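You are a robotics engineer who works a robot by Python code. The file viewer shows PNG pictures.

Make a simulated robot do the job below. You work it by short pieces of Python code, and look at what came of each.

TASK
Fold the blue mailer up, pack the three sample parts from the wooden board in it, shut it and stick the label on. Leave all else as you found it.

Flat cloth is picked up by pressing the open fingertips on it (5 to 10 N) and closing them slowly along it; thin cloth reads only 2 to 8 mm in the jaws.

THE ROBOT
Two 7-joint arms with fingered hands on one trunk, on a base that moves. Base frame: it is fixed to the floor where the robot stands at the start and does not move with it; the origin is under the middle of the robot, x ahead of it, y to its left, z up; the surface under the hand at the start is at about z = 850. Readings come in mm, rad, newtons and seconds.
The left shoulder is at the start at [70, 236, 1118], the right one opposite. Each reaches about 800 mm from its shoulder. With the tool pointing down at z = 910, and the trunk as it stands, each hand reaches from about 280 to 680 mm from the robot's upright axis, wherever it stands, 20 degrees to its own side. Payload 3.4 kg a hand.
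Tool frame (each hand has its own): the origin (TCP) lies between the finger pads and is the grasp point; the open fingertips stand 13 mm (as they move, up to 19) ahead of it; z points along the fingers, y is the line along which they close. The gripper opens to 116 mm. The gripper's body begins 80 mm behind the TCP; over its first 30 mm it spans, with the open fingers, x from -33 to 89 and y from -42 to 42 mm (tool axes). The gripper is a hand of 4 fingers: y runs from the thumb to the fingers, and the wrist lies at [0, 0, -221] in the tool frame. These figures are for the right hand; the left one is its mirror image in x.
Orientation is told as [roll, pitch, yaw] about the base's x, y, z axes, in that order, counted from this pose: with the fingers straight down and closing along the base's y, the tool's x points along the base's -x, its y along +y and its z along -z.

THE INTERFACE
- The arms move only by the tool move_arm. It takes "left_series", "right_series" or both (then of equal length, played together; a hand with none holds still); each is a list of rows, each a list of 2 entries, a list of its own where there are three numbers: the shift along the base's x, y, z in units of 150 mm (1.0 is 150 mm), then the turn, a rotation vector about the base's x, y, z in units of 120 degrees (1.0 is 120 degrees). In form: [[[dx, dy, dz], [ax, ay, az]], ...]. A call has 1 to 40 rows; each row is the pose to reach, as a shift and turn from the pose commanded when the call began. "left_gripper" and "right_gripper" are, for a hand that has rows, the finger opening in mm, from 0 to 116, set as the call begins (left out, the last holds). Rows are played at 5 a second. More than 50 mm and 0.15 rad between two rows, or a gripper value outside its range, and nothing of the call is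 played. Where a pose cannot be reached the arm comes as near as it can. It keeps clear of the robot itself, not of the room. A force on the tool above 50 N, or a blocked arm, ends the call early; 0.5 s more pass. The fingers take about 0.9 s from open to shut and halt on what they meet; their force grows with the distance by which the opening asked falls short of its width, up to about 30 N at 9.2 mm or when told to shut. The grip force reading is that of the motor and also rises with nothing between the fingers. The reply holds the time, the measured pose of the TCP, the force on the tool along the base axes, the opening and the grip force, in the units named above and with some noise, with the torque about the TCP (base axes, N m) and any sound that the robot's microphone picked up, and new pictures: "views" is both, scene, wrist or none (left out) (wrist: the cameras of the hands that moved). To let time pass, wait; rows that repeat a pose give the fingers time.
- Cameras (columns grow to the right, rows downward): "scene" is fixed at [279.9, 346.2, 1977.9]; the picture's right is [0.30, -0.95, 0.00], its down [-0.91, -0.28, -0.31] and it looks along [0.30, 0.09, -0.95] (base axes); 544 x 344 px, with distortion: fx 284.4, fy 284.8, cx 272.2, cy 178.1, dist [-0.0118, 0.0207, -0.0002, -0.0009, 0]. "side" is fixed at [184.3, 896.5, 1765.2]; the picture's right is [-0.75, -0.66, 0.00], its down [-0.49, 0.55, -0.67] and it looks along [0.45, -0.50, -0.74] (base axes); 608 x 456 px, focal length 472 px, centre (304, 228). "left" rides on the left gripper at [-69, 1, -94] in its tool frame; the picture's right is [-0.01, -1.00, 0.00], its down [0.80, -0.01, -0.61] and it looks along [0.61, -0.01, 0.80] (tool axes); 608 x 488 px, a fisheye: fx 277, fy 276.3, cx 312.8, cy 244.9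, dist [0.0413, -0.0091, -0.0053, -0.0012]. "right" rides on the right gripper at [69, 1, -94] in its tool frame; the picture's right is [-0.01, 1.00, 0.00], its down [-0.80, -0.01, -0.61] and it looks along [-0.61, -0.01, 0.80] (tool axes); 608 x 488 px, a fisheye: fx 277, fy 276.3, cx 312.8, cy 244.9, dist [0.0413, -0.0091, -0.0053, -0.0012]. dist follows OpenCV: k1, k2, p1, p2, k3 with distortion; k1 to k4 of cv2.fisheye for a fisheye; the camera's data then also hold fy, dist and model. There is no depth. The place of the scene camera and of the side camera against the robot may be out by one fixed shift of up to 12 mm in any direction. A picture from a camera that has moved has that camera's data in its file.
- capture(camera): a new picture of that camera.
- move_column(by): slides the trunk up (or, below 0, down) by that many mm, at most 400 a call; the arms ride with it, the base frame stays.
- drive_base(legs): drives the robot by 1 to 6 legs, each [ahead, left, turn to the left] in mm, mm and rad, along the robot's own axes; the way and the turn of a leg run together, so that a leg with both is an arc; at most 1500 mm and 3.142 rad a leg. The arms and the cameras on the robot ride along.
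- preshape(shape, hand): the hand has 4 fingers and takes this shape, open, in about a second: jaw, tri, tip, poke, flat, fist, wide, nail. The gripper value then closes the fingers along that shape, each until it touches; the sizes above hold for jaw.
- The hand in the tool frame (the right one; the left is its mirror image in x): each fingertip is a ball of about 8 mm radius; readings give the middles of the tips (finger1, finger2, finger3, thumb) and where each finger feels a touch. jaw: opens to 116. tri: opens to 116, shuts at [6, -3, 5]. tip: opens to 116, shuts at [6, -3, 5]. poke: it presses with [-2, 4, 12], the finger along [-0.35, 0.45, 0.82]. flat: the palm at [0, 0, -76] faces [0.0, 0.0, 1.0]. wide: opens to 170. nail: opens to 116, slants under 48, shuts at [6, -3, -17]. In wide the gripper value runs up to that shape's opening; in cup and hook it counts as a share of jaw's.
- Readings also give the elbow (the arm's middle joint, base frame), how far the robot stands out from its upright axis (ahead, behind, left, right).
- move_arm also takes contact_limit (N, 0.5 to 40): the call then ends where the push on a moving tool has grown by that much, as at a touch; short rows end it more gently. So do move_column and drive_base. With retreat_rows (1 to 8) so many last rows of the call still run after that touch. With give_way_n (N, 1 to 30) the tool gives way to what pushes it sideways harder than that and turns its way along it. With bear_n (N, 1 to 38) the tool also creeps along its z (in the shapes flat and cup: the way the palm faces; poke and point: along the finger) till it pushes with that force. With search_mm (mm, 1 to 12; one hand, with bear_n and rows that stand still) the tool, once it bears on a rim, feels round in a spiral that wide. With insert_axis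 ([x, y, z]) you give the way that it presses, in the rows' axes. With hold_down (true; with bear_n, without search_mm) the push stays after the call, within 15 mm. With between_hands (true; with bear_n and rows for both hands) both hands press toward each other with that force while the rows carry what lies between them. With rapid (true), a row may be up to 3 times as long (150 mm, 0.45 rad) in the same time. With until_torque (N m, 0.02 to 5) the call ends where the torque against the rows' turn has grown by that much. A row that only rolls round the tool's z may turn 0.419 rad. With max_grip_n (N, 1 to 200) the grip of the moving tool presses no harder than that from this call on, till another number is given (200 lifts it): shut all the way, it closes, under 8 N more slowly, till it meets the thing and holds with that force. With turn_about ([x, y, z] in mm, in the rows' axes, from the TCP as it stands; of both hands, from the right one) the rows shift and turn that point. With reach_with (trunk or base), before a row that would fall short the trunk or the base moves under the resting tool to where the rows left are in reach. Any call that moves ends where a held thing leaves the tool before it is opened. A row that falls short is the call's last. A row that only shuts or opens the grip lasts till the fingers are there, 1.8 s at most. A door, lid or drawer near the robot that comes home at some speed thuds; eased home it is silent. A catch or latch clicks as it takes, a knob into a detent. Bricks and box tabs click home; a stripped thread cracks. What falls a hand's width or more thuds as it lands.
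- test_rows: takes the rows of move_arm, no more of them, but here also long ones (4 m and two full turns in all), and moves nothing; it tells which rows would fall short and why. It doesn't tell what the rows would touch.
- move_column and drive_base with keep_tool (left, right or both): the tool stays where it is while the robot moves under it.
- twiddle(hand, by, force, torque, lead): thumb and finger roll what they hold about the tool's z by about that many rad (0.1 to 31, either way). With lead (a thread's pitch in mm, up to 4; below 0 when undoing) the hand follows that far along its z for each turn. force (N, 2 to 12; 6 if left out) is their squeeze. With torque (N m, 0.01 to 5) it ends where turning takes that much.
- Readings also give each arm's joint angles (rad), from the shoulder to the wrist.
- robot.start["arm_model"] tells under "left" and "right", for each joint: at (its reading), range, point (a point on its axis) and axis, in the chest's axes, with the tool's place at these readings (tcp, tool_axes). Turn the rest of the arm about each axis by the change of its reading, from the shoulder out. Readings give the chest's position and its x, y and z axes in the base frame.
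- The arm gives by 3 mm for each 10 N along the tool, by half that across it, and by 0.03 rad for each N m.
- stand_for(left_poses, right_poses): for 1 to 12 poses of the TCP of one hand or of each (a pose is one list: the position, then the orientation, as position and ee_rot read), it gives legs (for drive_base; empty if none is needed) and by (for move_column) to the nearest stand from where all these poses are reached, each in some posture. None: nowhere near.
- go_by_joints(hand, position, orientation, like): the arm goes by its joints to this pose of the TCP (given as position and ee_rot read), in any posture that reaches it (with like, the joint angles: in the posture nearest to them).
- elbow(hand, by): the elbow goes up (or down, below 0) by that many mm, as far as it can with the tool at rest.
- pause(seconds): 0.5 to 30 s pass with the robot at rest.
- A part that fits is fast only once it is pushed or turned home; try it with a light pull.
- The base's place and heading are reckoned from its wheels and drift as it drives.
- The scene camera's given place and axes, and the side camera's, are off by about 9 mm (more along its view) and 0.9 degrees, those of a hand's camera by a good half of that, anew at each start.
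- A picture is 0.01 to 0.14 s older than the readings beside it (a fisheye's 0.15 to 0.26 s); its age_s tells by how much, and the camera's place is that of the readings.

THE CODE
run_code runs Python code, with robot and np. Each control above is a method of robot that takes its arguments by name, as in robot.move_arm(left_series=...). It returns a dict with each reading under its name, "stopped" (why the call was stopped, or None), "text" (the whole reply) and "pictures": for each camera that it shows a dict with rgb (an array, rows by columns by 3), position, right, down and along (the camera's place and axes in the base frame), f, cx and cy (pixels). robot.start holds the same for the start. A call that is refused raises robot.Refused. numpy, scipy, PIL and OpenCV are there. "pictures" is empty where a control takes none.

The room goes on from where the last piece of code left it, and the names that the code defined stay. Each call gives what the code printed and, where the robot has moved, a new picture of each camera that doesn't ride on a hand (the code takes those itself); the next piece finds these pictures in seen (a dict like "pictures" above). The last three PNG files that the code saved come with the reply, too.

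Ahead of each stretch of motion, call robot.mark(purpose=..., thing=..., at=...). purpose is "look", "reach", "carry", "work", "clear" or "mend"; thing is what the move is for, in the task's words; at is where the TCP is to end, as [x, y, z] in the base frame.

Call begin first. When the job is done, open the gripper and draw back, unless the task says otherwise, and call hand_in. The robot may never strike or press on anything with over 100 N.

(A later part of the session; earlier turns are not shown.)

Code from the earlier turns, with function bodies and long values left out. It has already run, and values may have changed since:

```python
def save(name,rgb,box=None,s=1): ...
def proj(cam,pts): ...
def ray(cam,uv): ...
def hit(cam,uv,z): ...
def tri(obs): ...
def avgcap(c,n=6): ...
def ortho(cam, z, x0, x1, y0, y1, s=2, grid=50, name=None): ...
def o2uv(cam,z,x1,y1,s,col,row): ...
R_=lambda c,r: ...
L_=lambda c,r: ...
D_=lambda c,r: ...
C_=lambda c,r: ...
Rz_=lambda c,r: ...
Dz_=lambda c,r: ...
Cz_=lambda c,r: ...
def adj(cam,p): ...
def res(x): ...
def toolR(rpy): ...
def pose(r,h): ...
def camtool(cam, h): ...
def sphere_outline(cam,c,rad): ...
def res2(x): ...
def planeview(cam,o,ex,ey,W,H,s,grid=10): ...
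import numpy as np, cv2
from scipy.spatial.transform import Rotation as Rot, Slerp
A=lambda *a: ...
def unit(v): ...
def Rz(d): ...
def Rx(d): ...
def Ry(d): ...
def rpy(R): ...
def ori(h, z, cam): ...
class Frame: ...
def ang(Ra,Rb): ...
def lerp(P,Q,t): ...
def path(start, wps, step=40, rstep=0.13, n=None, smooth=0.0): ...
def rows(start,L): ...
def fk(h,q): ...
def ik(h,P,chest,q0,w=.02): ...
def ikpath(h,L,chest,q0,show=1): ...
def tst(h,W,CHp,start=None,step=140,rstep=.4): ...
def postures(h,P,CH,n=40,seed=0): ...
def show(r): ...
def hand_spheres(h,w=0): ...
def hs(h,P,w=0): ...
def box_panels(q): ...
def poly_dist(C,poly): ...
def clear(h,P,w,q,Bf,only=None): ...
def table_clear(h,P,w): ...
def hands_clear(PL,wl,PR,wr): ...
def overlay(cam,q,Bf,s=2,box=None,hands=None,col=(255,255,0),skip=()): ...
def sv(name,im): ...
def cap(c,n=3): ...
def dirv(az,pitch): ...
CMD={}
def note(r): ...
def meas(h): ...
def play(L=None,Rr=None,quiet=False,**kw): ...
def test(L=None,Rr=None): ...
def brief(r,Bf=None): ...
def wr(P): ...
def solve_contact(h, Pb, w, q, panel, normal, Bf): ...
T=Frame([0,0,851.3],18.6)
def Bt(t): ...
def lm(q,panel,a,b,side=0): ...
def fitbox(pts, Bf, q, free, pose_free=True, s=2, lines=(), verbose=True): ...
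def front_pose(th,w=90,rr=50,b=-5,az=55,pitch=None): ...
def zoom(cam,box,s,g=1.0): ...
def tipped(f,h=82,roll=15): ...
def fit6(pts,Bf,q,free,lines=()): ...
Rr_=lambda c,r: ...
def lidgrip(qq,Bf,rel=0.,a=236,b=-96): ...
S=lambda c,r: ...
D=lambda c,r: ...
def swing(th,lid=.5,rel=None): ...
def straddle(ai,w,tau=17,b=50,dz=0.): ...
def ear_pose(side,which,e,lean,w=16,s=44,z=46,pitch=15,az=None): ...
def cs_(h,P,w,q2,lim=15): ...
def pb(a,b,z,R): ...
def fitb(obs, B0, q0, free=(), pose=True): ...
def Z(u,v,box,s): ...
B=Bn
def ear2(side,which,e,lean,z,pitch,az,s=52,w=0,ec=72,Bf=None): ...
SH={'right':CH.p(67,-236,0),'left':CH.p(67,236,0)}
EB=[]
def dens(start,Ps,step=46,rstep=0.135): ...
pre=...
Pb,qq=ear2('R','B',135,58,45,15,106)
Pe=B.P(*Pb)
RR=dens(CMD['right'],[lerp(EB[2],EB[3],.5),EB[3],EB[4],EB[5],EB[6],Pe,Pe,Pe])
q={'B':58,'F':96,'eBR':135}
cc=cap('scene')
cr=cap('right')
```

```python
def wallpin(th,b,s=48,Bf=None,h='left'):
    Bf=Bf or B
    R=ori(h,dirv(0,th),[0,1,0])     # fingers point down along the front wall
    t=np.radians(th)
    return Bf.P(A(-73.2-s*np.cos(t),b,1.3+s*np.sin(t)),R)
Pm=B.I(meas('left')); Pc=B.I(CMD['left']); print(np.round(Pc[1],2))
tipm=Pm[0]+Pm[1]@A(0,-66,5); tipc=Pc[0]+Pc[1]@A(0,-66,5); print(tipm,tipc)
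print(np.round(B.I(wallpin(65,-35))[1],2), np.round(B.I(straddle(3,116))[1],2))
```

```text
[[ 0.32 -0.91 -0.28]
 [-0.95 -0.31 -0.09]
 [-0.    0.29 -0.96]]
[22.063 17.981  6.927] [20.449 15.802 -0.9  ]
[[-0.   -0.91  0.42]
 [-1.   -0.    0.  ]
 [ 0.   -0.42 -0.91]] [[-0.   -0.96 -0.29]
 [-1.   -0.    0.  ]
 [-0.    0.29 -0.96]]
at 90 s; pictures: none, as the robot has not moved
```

```python
B2=Frame(T.p(429,-85,0),T.deg+8)
def lp(yaw,tau,tip):
    R=Rz(yaw)@ori('left',dirv(180,90-tau),[0,1,0]) if np.allclose(Rz(90)@A(1,0,0),[0,1,0],atol=1e-6) else None
    return B.P(A(*tip)-R@A(0,-66,5),R)
print(Rz(90)@A(1,0,0))
LL=[lp(12,17,(19,16,-1)),lp(6,17,(15,14,0)),lp(0,17,(8,12,3)),lp(0,15,(-3,8,9)),lp(0,9,(-14,-2,20)),lp(0,2,(-19,-20,35))]
PINP=B.P(A(-85,-35,49),B.I(wallpin(86,0))[1]); LL.append(PINP)
for P in LL: print(np.round(B.I(P)[0]),cs_('left',P,116,{'B':70,'F':66,'eBR':70}))
Rf=ori('right',dirv(90,15),[-1,0,0])
RW=B2.P(A(-112,-215,50),Rf); print(B.I(RW)[0])
RR=[lerp((B.p(26,-125,46),Pe[1]),RW,0.0),(B.p(20,-160,48),lerp(Pe,RW,.2)[1]),(B.p(22,-198,50),lerp(Pe,RW,.5)[1]),lerp((B.p(22,-198,50),lerp(Pe,RW,.5)[1]),RW,.55),RW,RW,RW]
for P in RR: print(np.round(B.I(P)[0]),cs_('right',P,0,{'B':70,'F':66,'eBR':70}),round(np.linalg.norm(wr(P)-SH['right'])))
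# box frame after the pinch, and the turn
t=np.radians(86); Bp=Frame(B.p(-85+73.2+47.8*np.cos(t),0,0),B.deg)
REL=Bp.I(PINP)
LT=[]
for s in (0.1,.3,.5,.7,.9,1):
    Bs=Frame(Bp.o+(B2.o-Bp.o)*s,Bp.deg+(B2.deg-Bp.deg)*s); LT.append(Bs.P(*REL))
    c_=clear('right',RW,0,{'B':70,'F':86,'eBR':70},Bs)
    print(s,{k:round(float(v[0])) for k,v in c_.items() if v[0]<30},hands_clear(LT[-1],2,RW,0),round(np.linalg.norm(wr(LT[-1])-SH['left'])))
test(L=dens(CMD['left'],LL+LT),Rr=None); test(Rr=dens(CMD['right'],RR))
print(len(dens(CMD['left'],LL)),len(dens(CMD['right'],RR)))
```

```text
[0. 1. 0.]
[-41.   3.  23.] {'base': (-7.0, 7), 'F': (-8.1, 5)}
[-46.   8.  24.] {'base': (-8.0, 7), 'F': (-7.7, 4)}
[-54.  12.  27.] {'base': (-7.6, 7), 'F': (-4.3, 4)}
[-65.   8.  31.] {'base': (-1.6, 7), 'F': (7.4, 4)}
[-78.  -2.  35.] {'base': (9.4, 7)}
[-85. -20.  42.] {}
[-85. -35.  49.] {}
[  40.681 -257.343   50.   ]
[  26. -125.   46.] {'eBR': (-8.7, 6), 'oR': (8.6, 3)} 299
[  20. -160.   48.] {'eBR': (7.3, 7), 'oR': (10.8, 3), 'sR': (10.7, 3), 'iR': (11.3, 3)} 303
[  22. -198.   50.] {'iR': (13.1, 3)} 318
[  32. -231.   50.] {'iR': (13.5, 3)} 340
[  41. -257.   50.] {} 359
[  41. -257.   50.] {} 359
[  41. -257.   50.] {} 359
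0.1 {'iR': 19} 192.8 250
0.3 {'iR': 20} 179.9 267
0.5 {'iR': 18} 167.9 284
0.7 {'iR': 15} 157.0 302
0.9 {'eFR': 30, 'iR': 16} 145.1 320
1 {'eFR': 26, 'iR': 25} 136.7 329
13 rows: every row is in reach
7 rows: every row is in reach
7 7
at 90 s; pictures: scene, side
```

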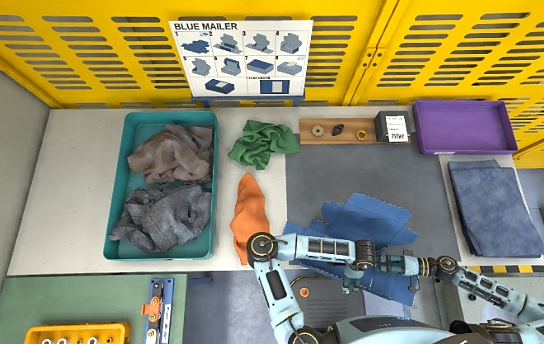

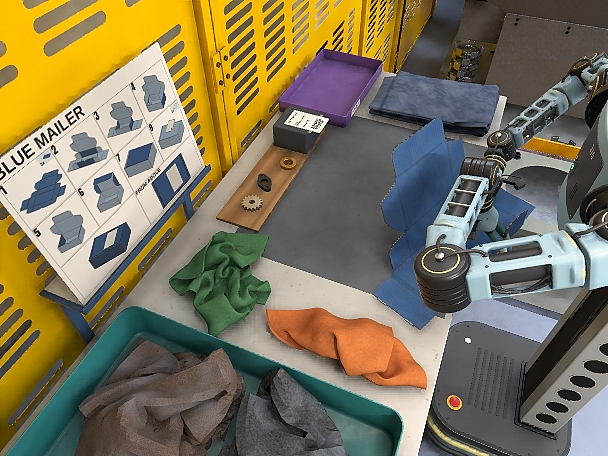

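```python
robot.mark(purpose='mend',thing='blue mailer (take its front wall to square it up)',at=[float(v) for v in PINP[0]])
r=play(L=LL,Rr=RR)
q={'B':70,'F':66,'eBR':70}
cs=cap('side'); cc=cap('scene'); cr=cap('right'); cl=cap('left')
sv('a.png',overlay(cc,q,B,5,box=(260,180,460,320)))
sv('b.png',overlay(cl,q,B,1.4))
sv('c.png',overlay(cr,q,B,1.6))
```

```text
t 92.7 stopped: None ["left joints allow a turn about the tool's z of: [4.887, -1.396]", "right joints allow a turn about the tool's z of: [3.142, -3.665]"]
  left box pos [-85.8 -37.3  48.2] err [-0.8 -2.3 -0.8] 0.008 F [ 0.1 -0.1 -0.6] T [-0.01  0.02  0.  ] w 115.8 g 0.1
  right box pos [  44.6 -260.    52.7] err [ 3.9 -2.7  2.7] 0.01 F [-0.5  0.2  0.2] T [-0.    0.02  0.  ] w 0.2 g 30.7
at 93 s; pictures: scene, side, a.png, b.png, c.png
```

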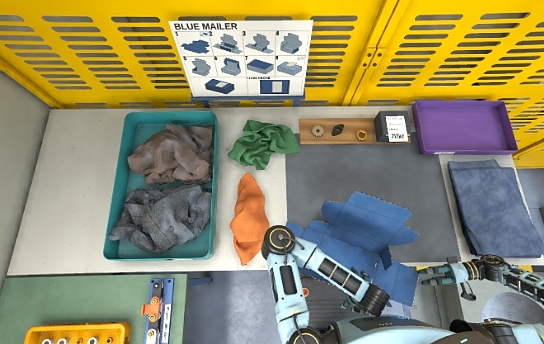

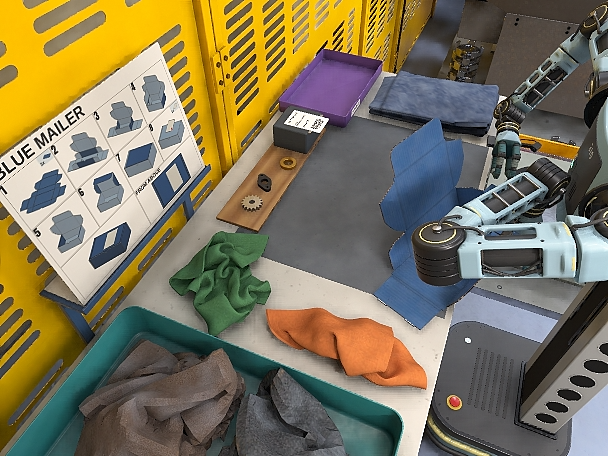

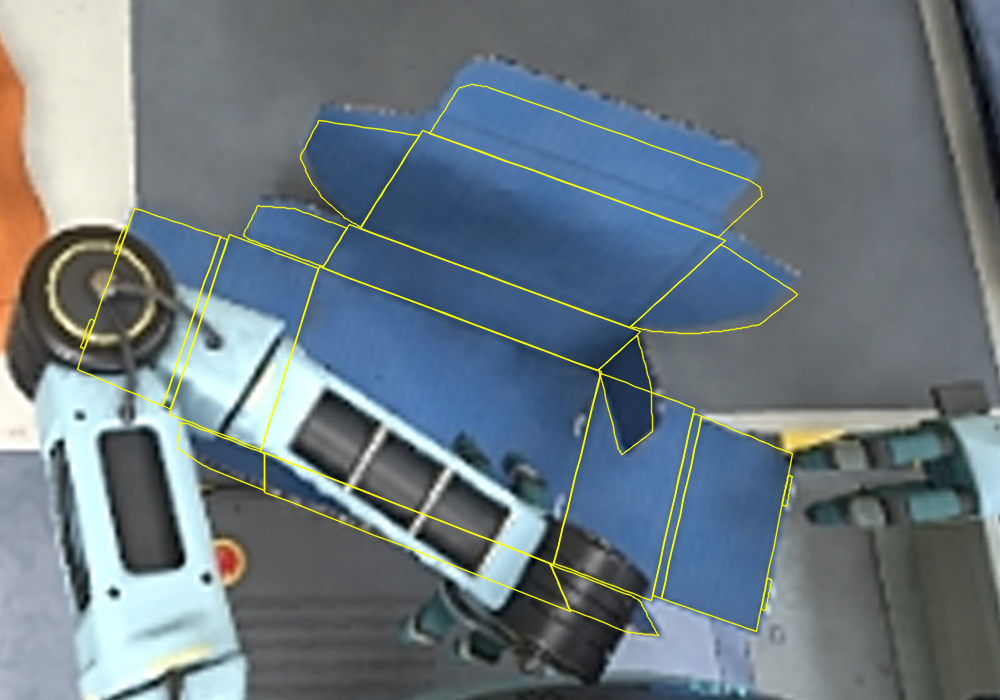

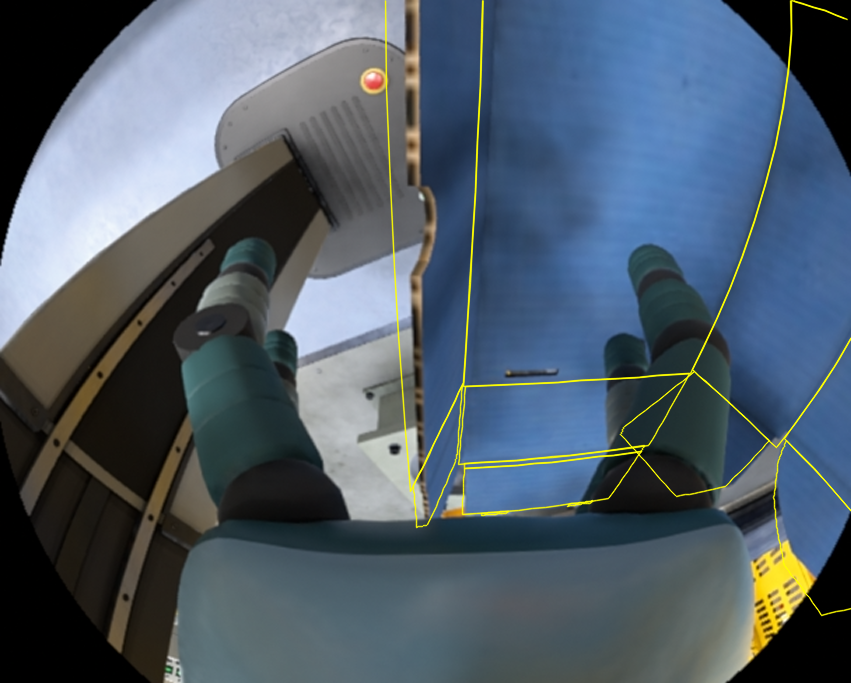

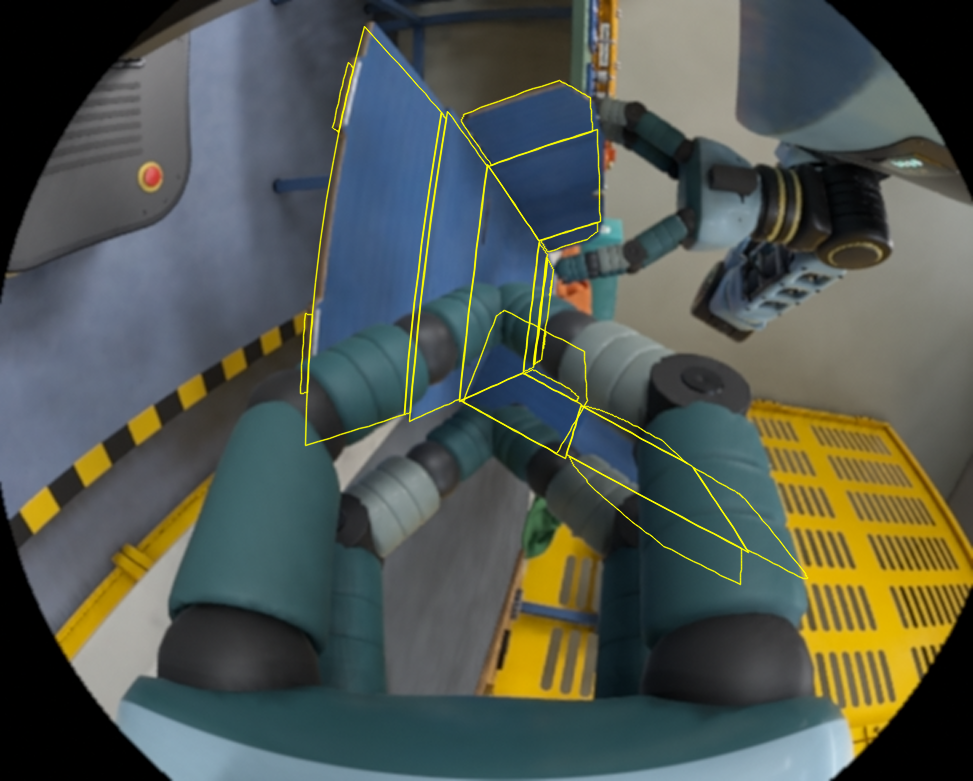

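```python
r=play(L=[CMD['left']],left_gripper=0,max_grip_n=200)
q={'B':65,'F':86,'eBR':70}
cs=cap('side'); cc=cap('scene'); cr=cap('right'); cl=cap('left')
sv('a.png',overlay(cc,q,Bp,5,box=(260,180,460,320)))
sv('b.png',overlay(cl,q,Bp,1.4))
sv('c.png',overlay(cr,q,Bp,1.6))
```

```text
t 97.7 stopped: None ['left_mean force: [0.08, 0.07, -0.01]', 'left_touch: [[-19.3, 4.6, 3.0], [19.3, 4.2, 2.0], [18.5, 0.2, 3.8], [-17.9, 1.2, 3.8]]', 'right_mean force: [0.11, 0.03, -0.04]', "left joints allow a turn about the tool's z of: [4.887, -1.396]"]
  left box pos [-85.7 -37.5  48.1] err [-0.7 -2.5 -0.9] 0.005 F [-0.1 -0.6 -0.2] T [ 0.06 -0.01 -0.07] w 0.0 g 29.7
  right box pos [  43.7 -259.4   53.3] err [ 3.  -2.   3.3] 0.011 F [-0.8  1.   0.3] T [ 0.02 -0.02 -0.03] w 0.2 g 30.3
at 98 s; pictures: scene, side, a.png, b.png, c.png
```

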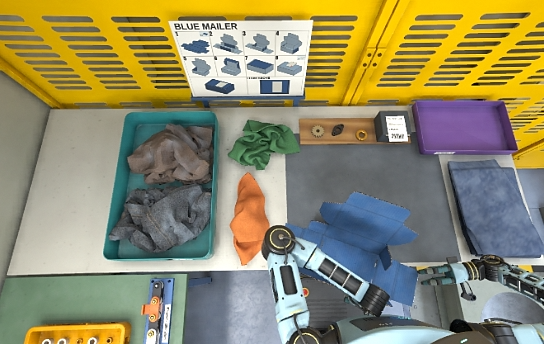

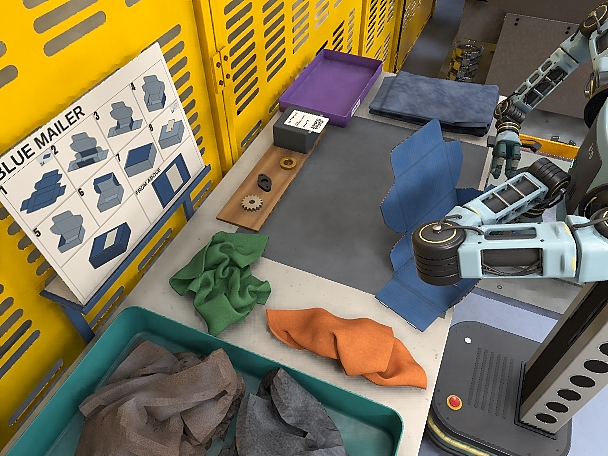

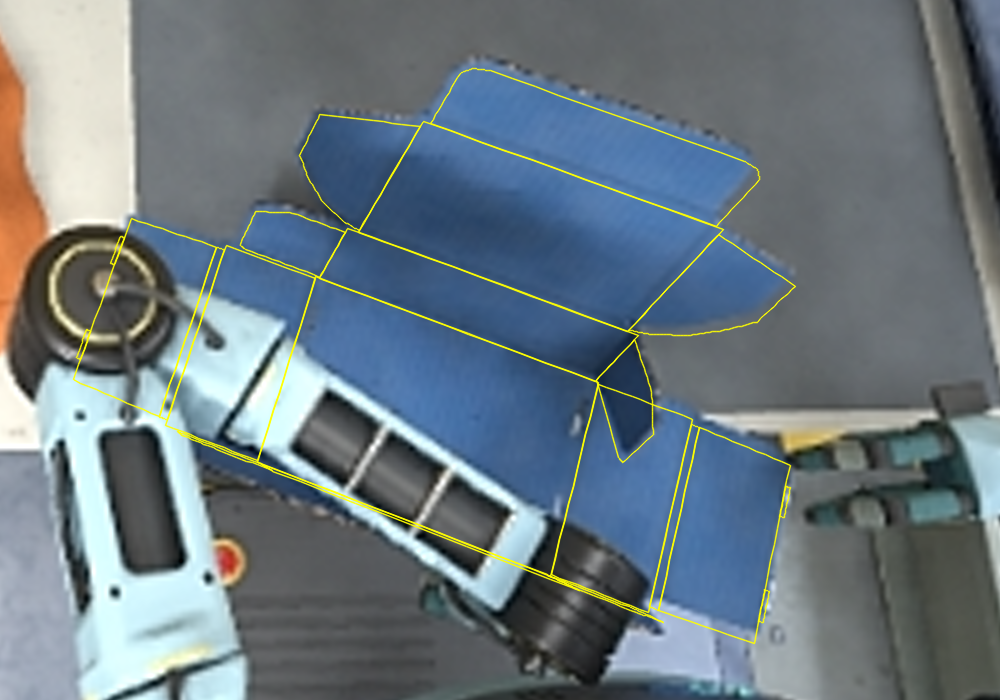

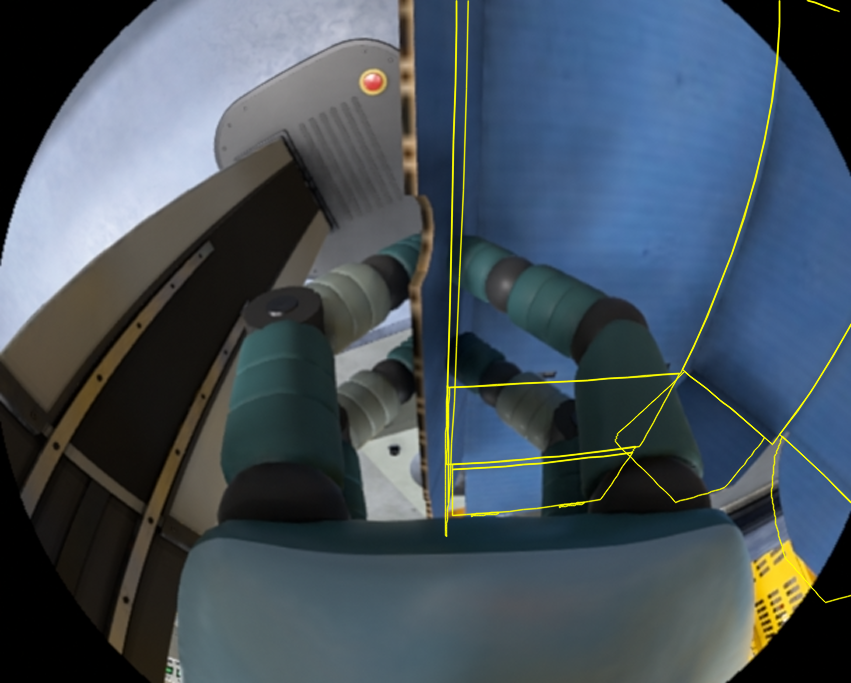

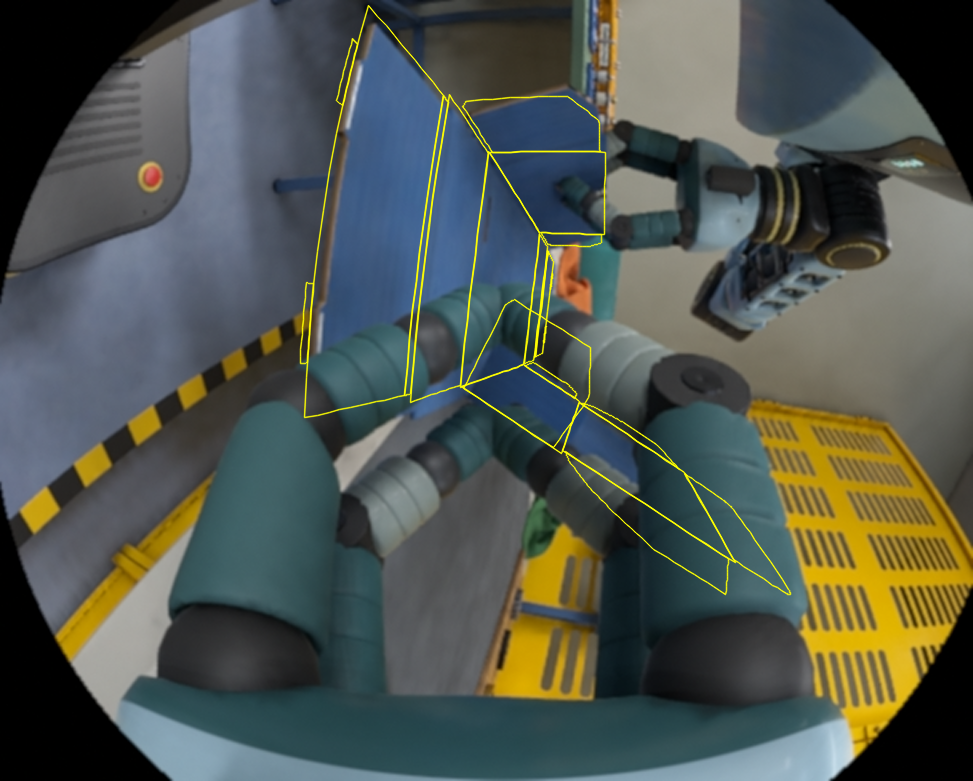

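```python
Bp=Frame(B.p(-2,0,0),B.deg); REL=Bp.I(CMD['left'])
LT=[]
for s in (0.08,.25,.45,.65,.85,1):
    Bs=Frame(Bp.o+(B2.o-Bp.o)*s,Bp.deg+(B2.deg-Bp.deg)*s); LT.append(Bs.P(*REL))
robot.mark(purpose='mend',thing='blue mailer (square it up on the table)',at=[float(v) for v in LT[-1][0]])
B=B2
r=play(L=dens(CMD['left'],LT))
q={'B':65,'F':70,'eBR':70}
cs=cap('side'); cc=cap('scene'); cr=cap('right'); cl=cap('left')
sv('a.png',overlay(cc,q,B,5,box=(260,180,460,320)))
sv('b.png',overlay(cs,q,B,3,box=(340,80,608,360)))
sv('c.png',overlay(cr,q,B,1.6))
```

```text
t 99.4 stopped: None ['left_touch: [[-18.4, 4.8, 2.9], [18.8, 3.8, 2.3], [19.4, 0.6, 4.4], [-18.0, 0.6, 4.1]]', "left joints allow a turn about the tool's z of: [5.236, -0.873]"]
  left box pos [-84.7 -36.9  47.7] err [-1.7 -1.9 -1.3] 0.003 F [-0.3  0.1 -0.3] T [ 0.03 -0.   -0.06] w 0.0 g 30.1
  right box pos [-110.6 -217.8   53.4] err [ 1.4 -2.8  3.4] 0.01 F [ 0.5 -0.6 -0.1] T [-0.04  0.01 -0.03] w 0.2 g 30.1
at 99 s; pictures: scene, side, a.png, b.png, c.png
```

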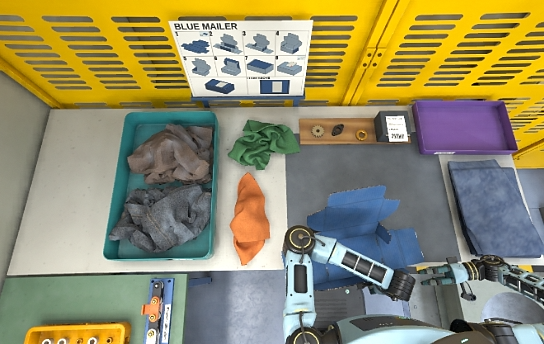

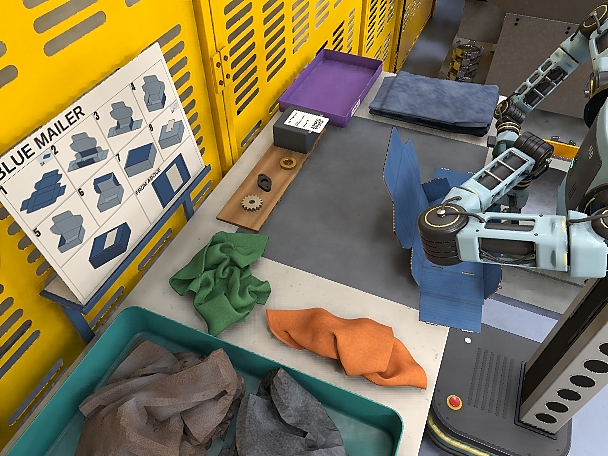

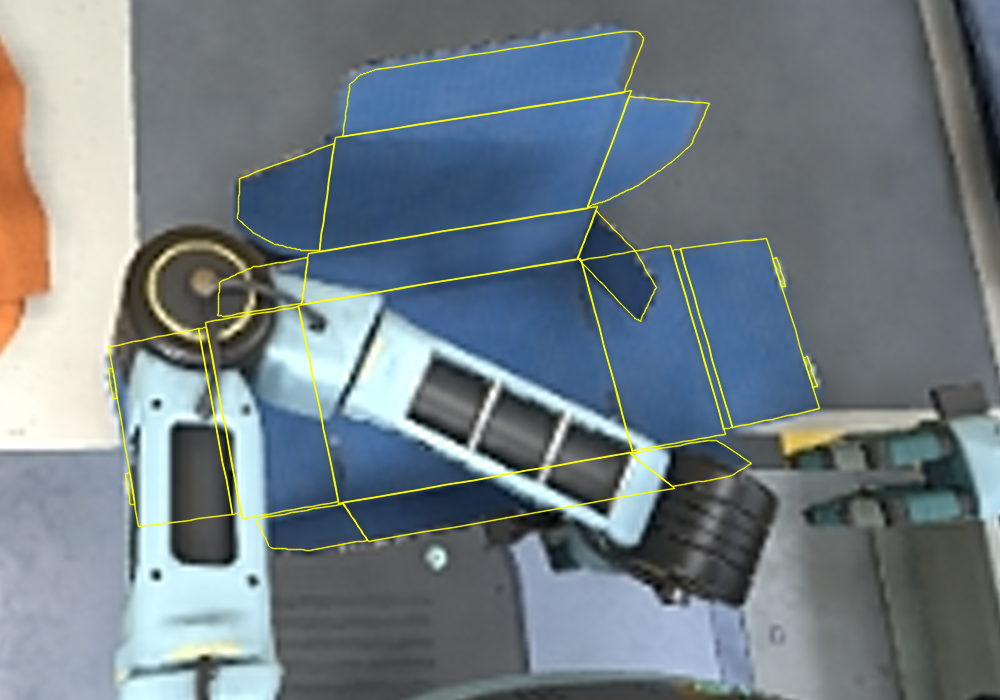

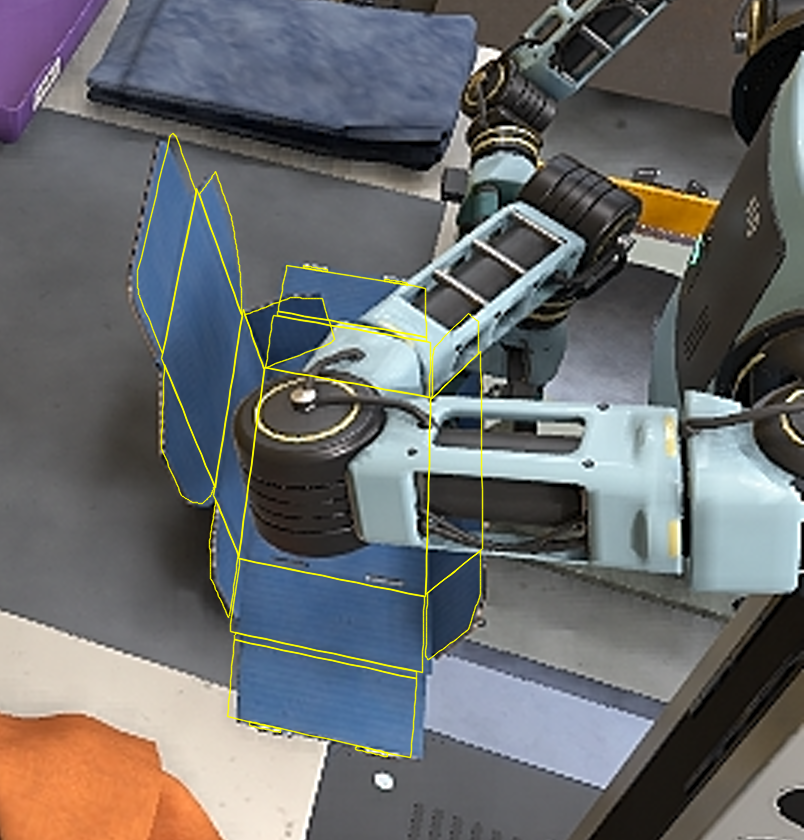

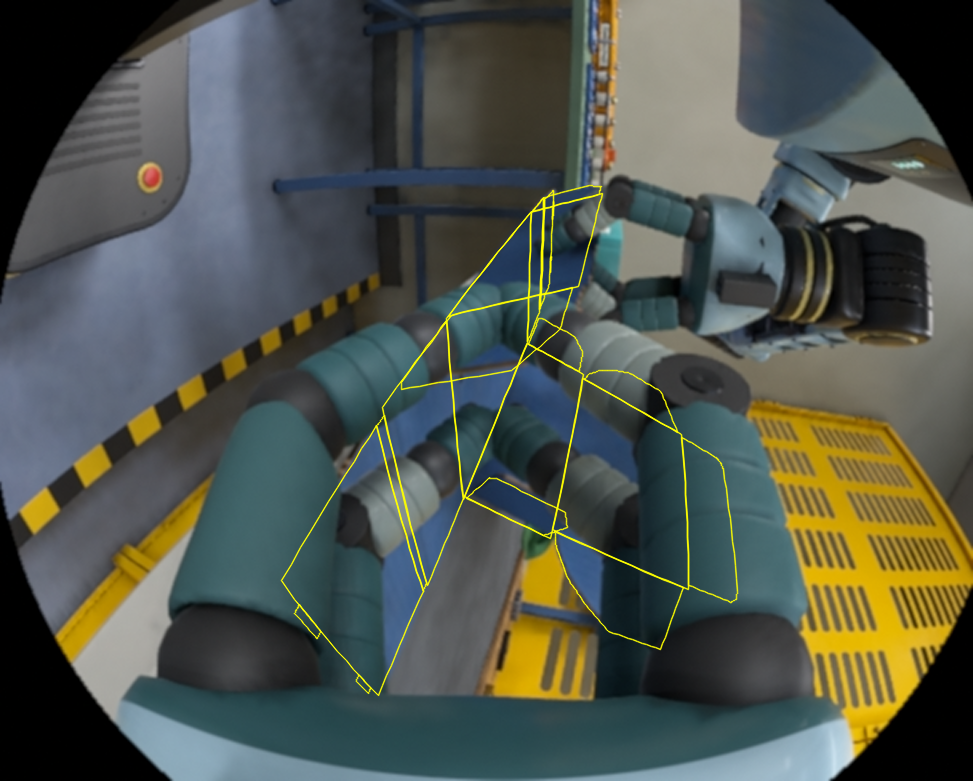

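```python
B=Frame(B.p(0,0,0),B.deg+0.8)
CMD['right']=(CMD['right'][0]+B.R@A(1.5,-2,3),CMD['right'][1])
EF=[]
for e,lean,z,p in [(0,70,40,20),(20,70,40,20),(40,70,40,20),(60,70,41,19),(80,70,42,18),(100,70,43,17),(118,70,44,16),(133,70,45,15)]:
    Pb,qq=ear2('R','F',e,lean,z,p,90,s=50,ec=88); P=B.P(*Pb); EF.append(P); q2=dict(q); q2.update(qq)
    print(e,np.round(Pb[0],1),cs_('right',P,0,q2),round(float(table_clear('right',P,0)[0]),1),hands_clear(CMD['left'],2,P,0),round(np.linalg.norm(wr(P)-SH['right'])),cs_('left',CMD['left'],2,q2).get('eFR'))
print(B.I(CMD['right'])[0])
```

```text
0 [-120.8 -165.4   40. ] {'eFR': (-0.2, 5)} 22.6 89.3 320 None
20 [ -99.6 -168.    40. ] {'eFR': (-0.0, 7), 'sR': (13.6, 3), 'iR': (11.0, 3)} 10.3 91.5 332 None
40 [ -78.9 -165.    40. ] {'eFR': (-0.4, 7), 'oR': (12.3, 3), 'sR': (8.9, 3), 'iR': (7.0, 3)} 9.6 88.7 341 None
60 [ -59.6 -154.9   41. ] {'eFR': (-0.5, 7), 'oR': (7.9, 3), 'sR': (7.3, 3), 'iR': (7.4, 3)} 9.9 78.4 349 None
80 [ -36.6 -137.9   42. ] {'eFR': (-0.3, 7), 'oR': (7.7, 3), 'sR': (11.3, 3), 'iR': (14.6, 2)} 10.3 63.6 358 None
100 [ -23.2 -119.1   43. ] {'eFR': (-0.1, 7), 'eBR': (13.9, 5), 'oR': (8.1, 3)} 10.7 48.1 362 None
118 [ -19.2 -101.4   44. ] {'eFR': (-0.4, 7), 'eBR': (8.7, 4), 'oR': (8.4, 3)} 11.0 33.8 360 None
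133 [-24.6 -89.   45. ] {'base': (11.4, 3), 'eFR': (-0.2, 7), 'eBR': (13.2, 2), 'oR': (8.8, 3)} 11.4 22.5 355 (6.6, 3)
[-113.491 -215.415   53.   ]
at 99 s; pictures: none, as the robot has not moved
```

```python
R0_=EF[0][1]
RR=dens(CMD['right'],[(B.p(-126,-190,45),R0_),(B.p(-126,-168,40),R0_),(B.p(-112,-166,40),R0_)]+EF[1:]+[EF[-1],(B.p(-16,-120,47),EF[-1][1]),(B.p(-6,-158,52),EF[-1][1]),(B.p(0,-185,56),EF[-1][1])])
robot.mark(purpose='work',thing='blue mailer (fold right front ear in)',at=[float(v) for v in RR[-1][0]])
r=play(Rr=RR)
q={'B':65,'F':70,'eBR':70,'eFR':68}
cs=cap('side'); cc=cap('scene'); cr=cap('right'); cl=cap('left')
sv('a.png',overlay(cc,q,B,5,box=(260,180,460,320)))
sv('b.png',overlay(cs,q,B,3,box=(340,80,608,360)))
sv('c.png',overlay(cr,q,B,1.6))
```

```text
t 102.6 stopped: None ['left_touch: [[-18.9, 4.9, 3.4], [18.4, 3.0, 3.0], [18.5, 1.1, 4.0], [-17.4, 0.5, 4.5]]', "right joints allow a turn about the tool's z of: [1.745, -4.538]"]
  left box pos [-85.3 -35.7  47.4] err [-1.8 -1.9 -1.6] 0.006 F [0.2 0.6 0.1] T [ 0.03 -0.    0.03] w 0.0 g 29.7
  right box pos [  -1.5 -181.5   52.1] err [-1.5  3.5 -3.9] 0.006 F [ 0.3 -0.5 -0.1] T [ 0.01 -0.03  0.04] w 0.2 g 30.3
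at 103 s; pictures: scene, side, a.png, b.png, c.png
```

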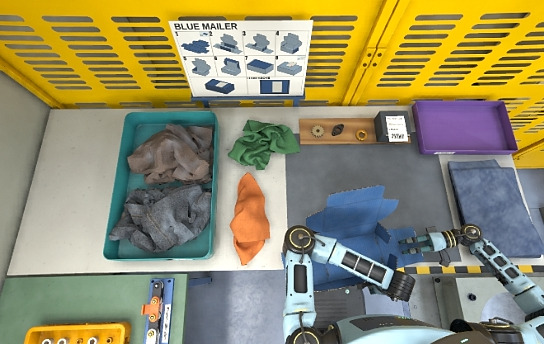

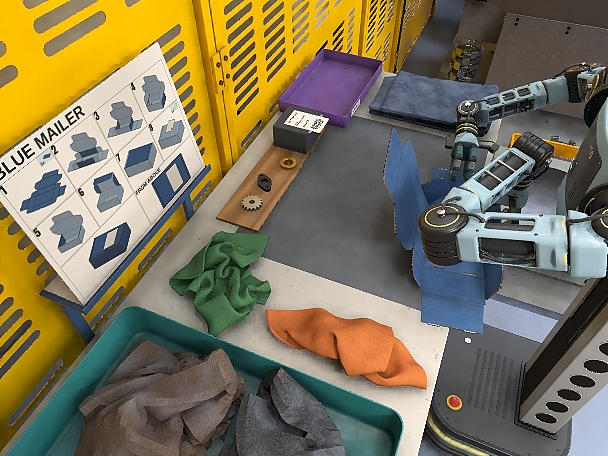

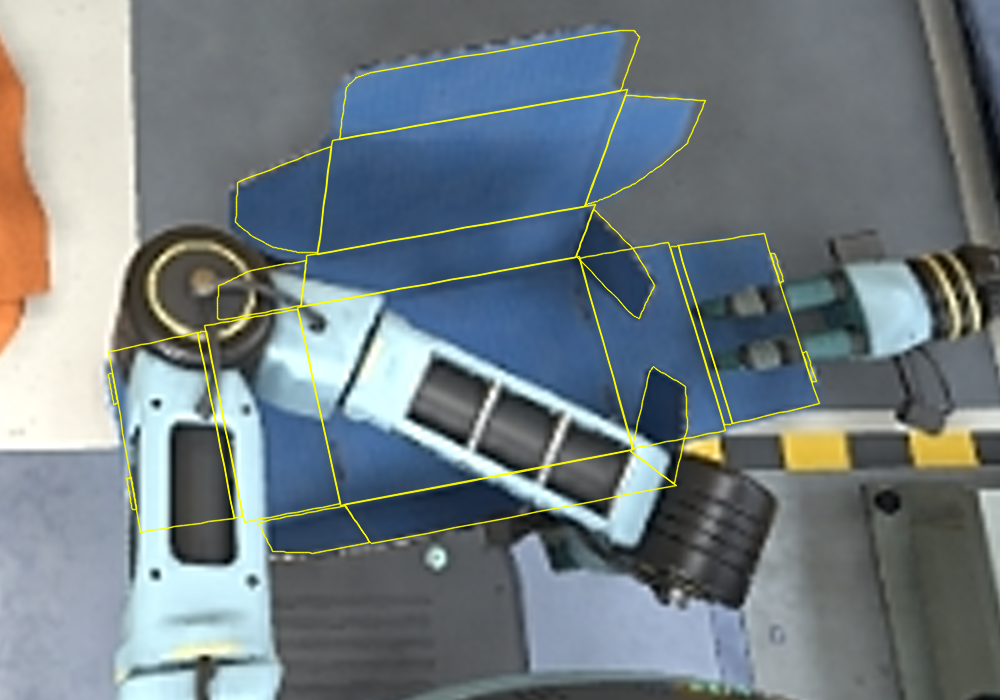

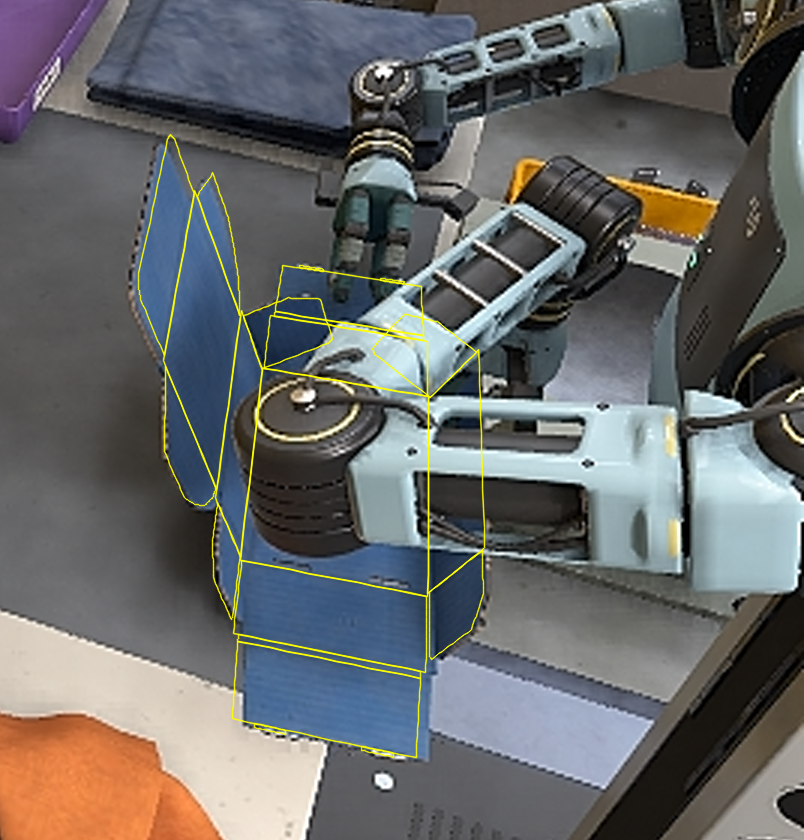

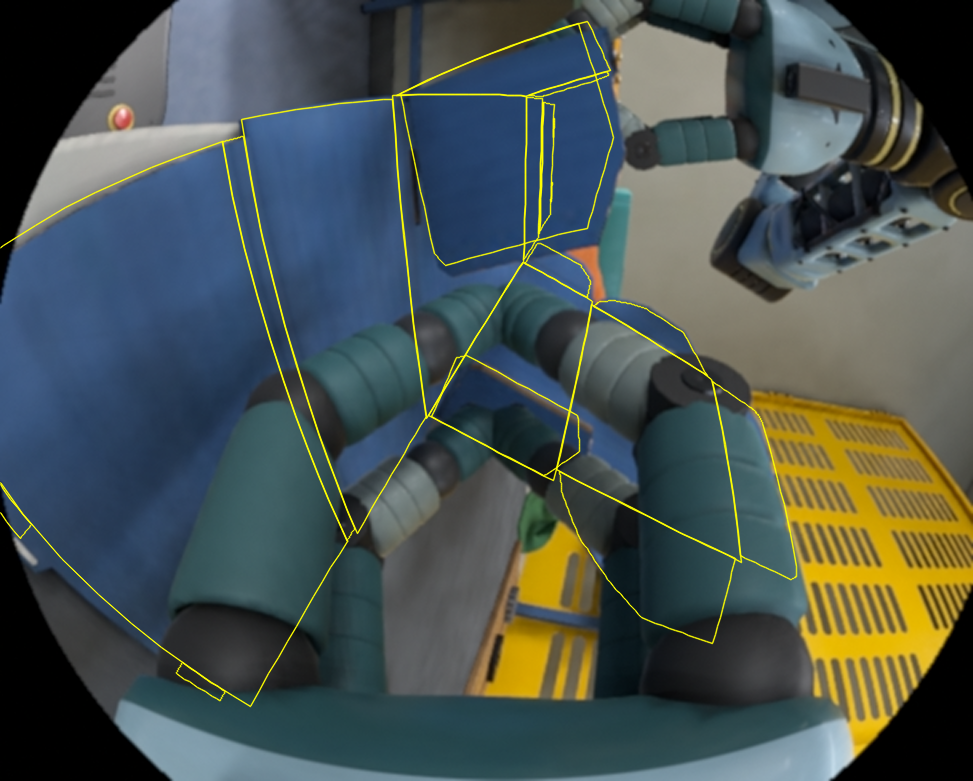

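```python
CMD['right']=(CMD['right'][0]+B.R@A(-1,2,-3),CMD['right'][1])
def sq(a,b,z,az=90,p=15): return B.P(A(a,b,z),ori('right',dirv(az,p),[0,0,1]))
PRE=sq(22,-150,43,99,16)
RR=path(CMD['right'],[PRE],n=12)
print(len(RR))
for P in RR: print(np.round(B.I(P)[0]),cs_('right',P,0,q,12),round(float(table_clear('right',P,0)[0]),1))
test(Rr=RR+[sq(22,-110,42,99),sq(0,-110,42,99),sq(0,-98,42,92)])
```

```text
12
[   1. -180.   52.] {} 16.8
[   3. -177.   51.] {} 14.8
[   5. -175.   50.] {'iR': (10.6, 3)} 13.2
[   7. -172.   50.] {'iR': (9.6, 3)} 12.2
[   9. -169.   49.] {'iR': (9.0, 3)} 11.6
[  10. -166.   48.] {'sR': (11.8, 3), 'iR': (9.1, 3)} 11.7
[  12. -164.   47.] {'sR': (11.2, 3), 'iR': (9.6, 3)} 12.2
[  14. -161.   46.] {'sR': (11.3, 3), 'iR': (10.6, 3)} 13.2
[  16. -158.   46.] {} 14.7
[  18. -155.   45.] {'eBR': (7.3, 7)} 15.7
[  20. -153.   44.] {'eBR': (2.0, 7)} 15.4
[  22. -150.   43.] {'eBR': (-3.0, 7)} 15.4
15 rows: every row is in reach
at 103 s; pictures: scene, side
```

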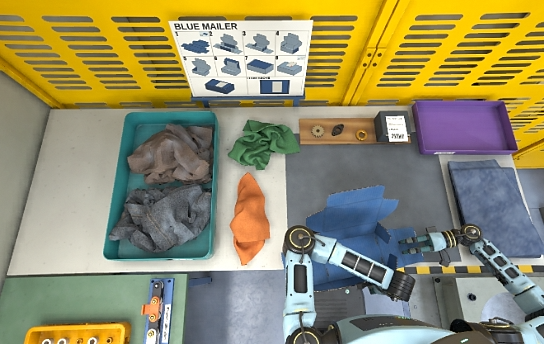

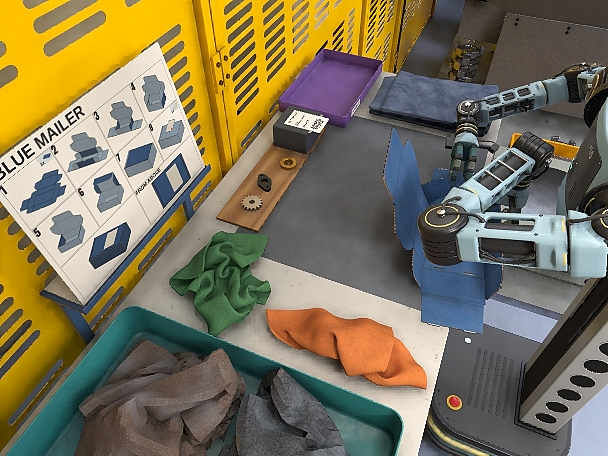

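```python
PRE=sq(22,-163,43,99,16)
RR=path(CMD['right'],[PRE],n=12)
robot.mark(purpose='reach',thing='blue mailer (squeeze front and back walls upright)',at=[float(v) for v in sq(0,-98,42)[0]])
r=play(Rr=RR)
r=robot.preshape(shape='wide',hand='right'); note(r); brief(r); print(r['right_fingertips'])
cs=cap('side'); cc=cap('scene'); cr=cap('right'); cl=cap('left')
sv('a.png',overlay(cc,q,B,8,box=(340,190,460,300)))
sv('b.png',overlay(cs,q,B,5,box=(380,100,560,260)))
sv('c.png',overlay(cr,q,B,1.8))
```

```text
t 105.6 stopped: None ['left_touch: [[-19.1, 5.6, 3.6], [17.9, 3.7, 3.1], [18.7, -0.4, 3.7], [-18.4, 1.1, 4.3]]', "right joints allow a turn about the tool's z of: [0.175, -6.109]"]
  left box pos [-85.2 -35.5  47.4] err [-1.7 -1.7 -1.6] 0.005 F [ 0.3 -0.5 -0.2] T [ 0.02 -0.05  0.04] w 0.0 g 30.2
  right box pos [  22.7 -163.3   43.3] err [ 0.7 -0.3  0.3] 0.007 F [ 0.2 -0.5  0.1] T [ 0.02 -0.01 -0.01] w 0.2 g 30.2
t 106.5 stopped: None ['left_touch: [[-18.5, 5.1, 2.4], [18.4, 3.8, 2.6], [19.3, -0.2, 3.7], [-17.7, 1.5, 4.0]]']
  left box pos [-85.2 -35.5  47.4] err [-1.7 -1.7 -1.6] 0.005 F [ 0.4 -0.5  0.2] T [-0.   -0.02  0.05] w 0.0 g 30.0
  right box pos [  22.6 -163.9   43.3] err [ 0.6 -0.9  0.3] 0.006 F [-1.  -0.4  0.1] T [ 0.01 -0.    0.  ] w 166.0 g 0.1
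[[18.4, 90.7, -8.9], [-19.3, 89.0, -8.9], [-19.0, -89.1, -9.7], [18.6, -90.7, -10.7]]
at 106 s; pictures: scene, side, a.png, b.png, c.png
```

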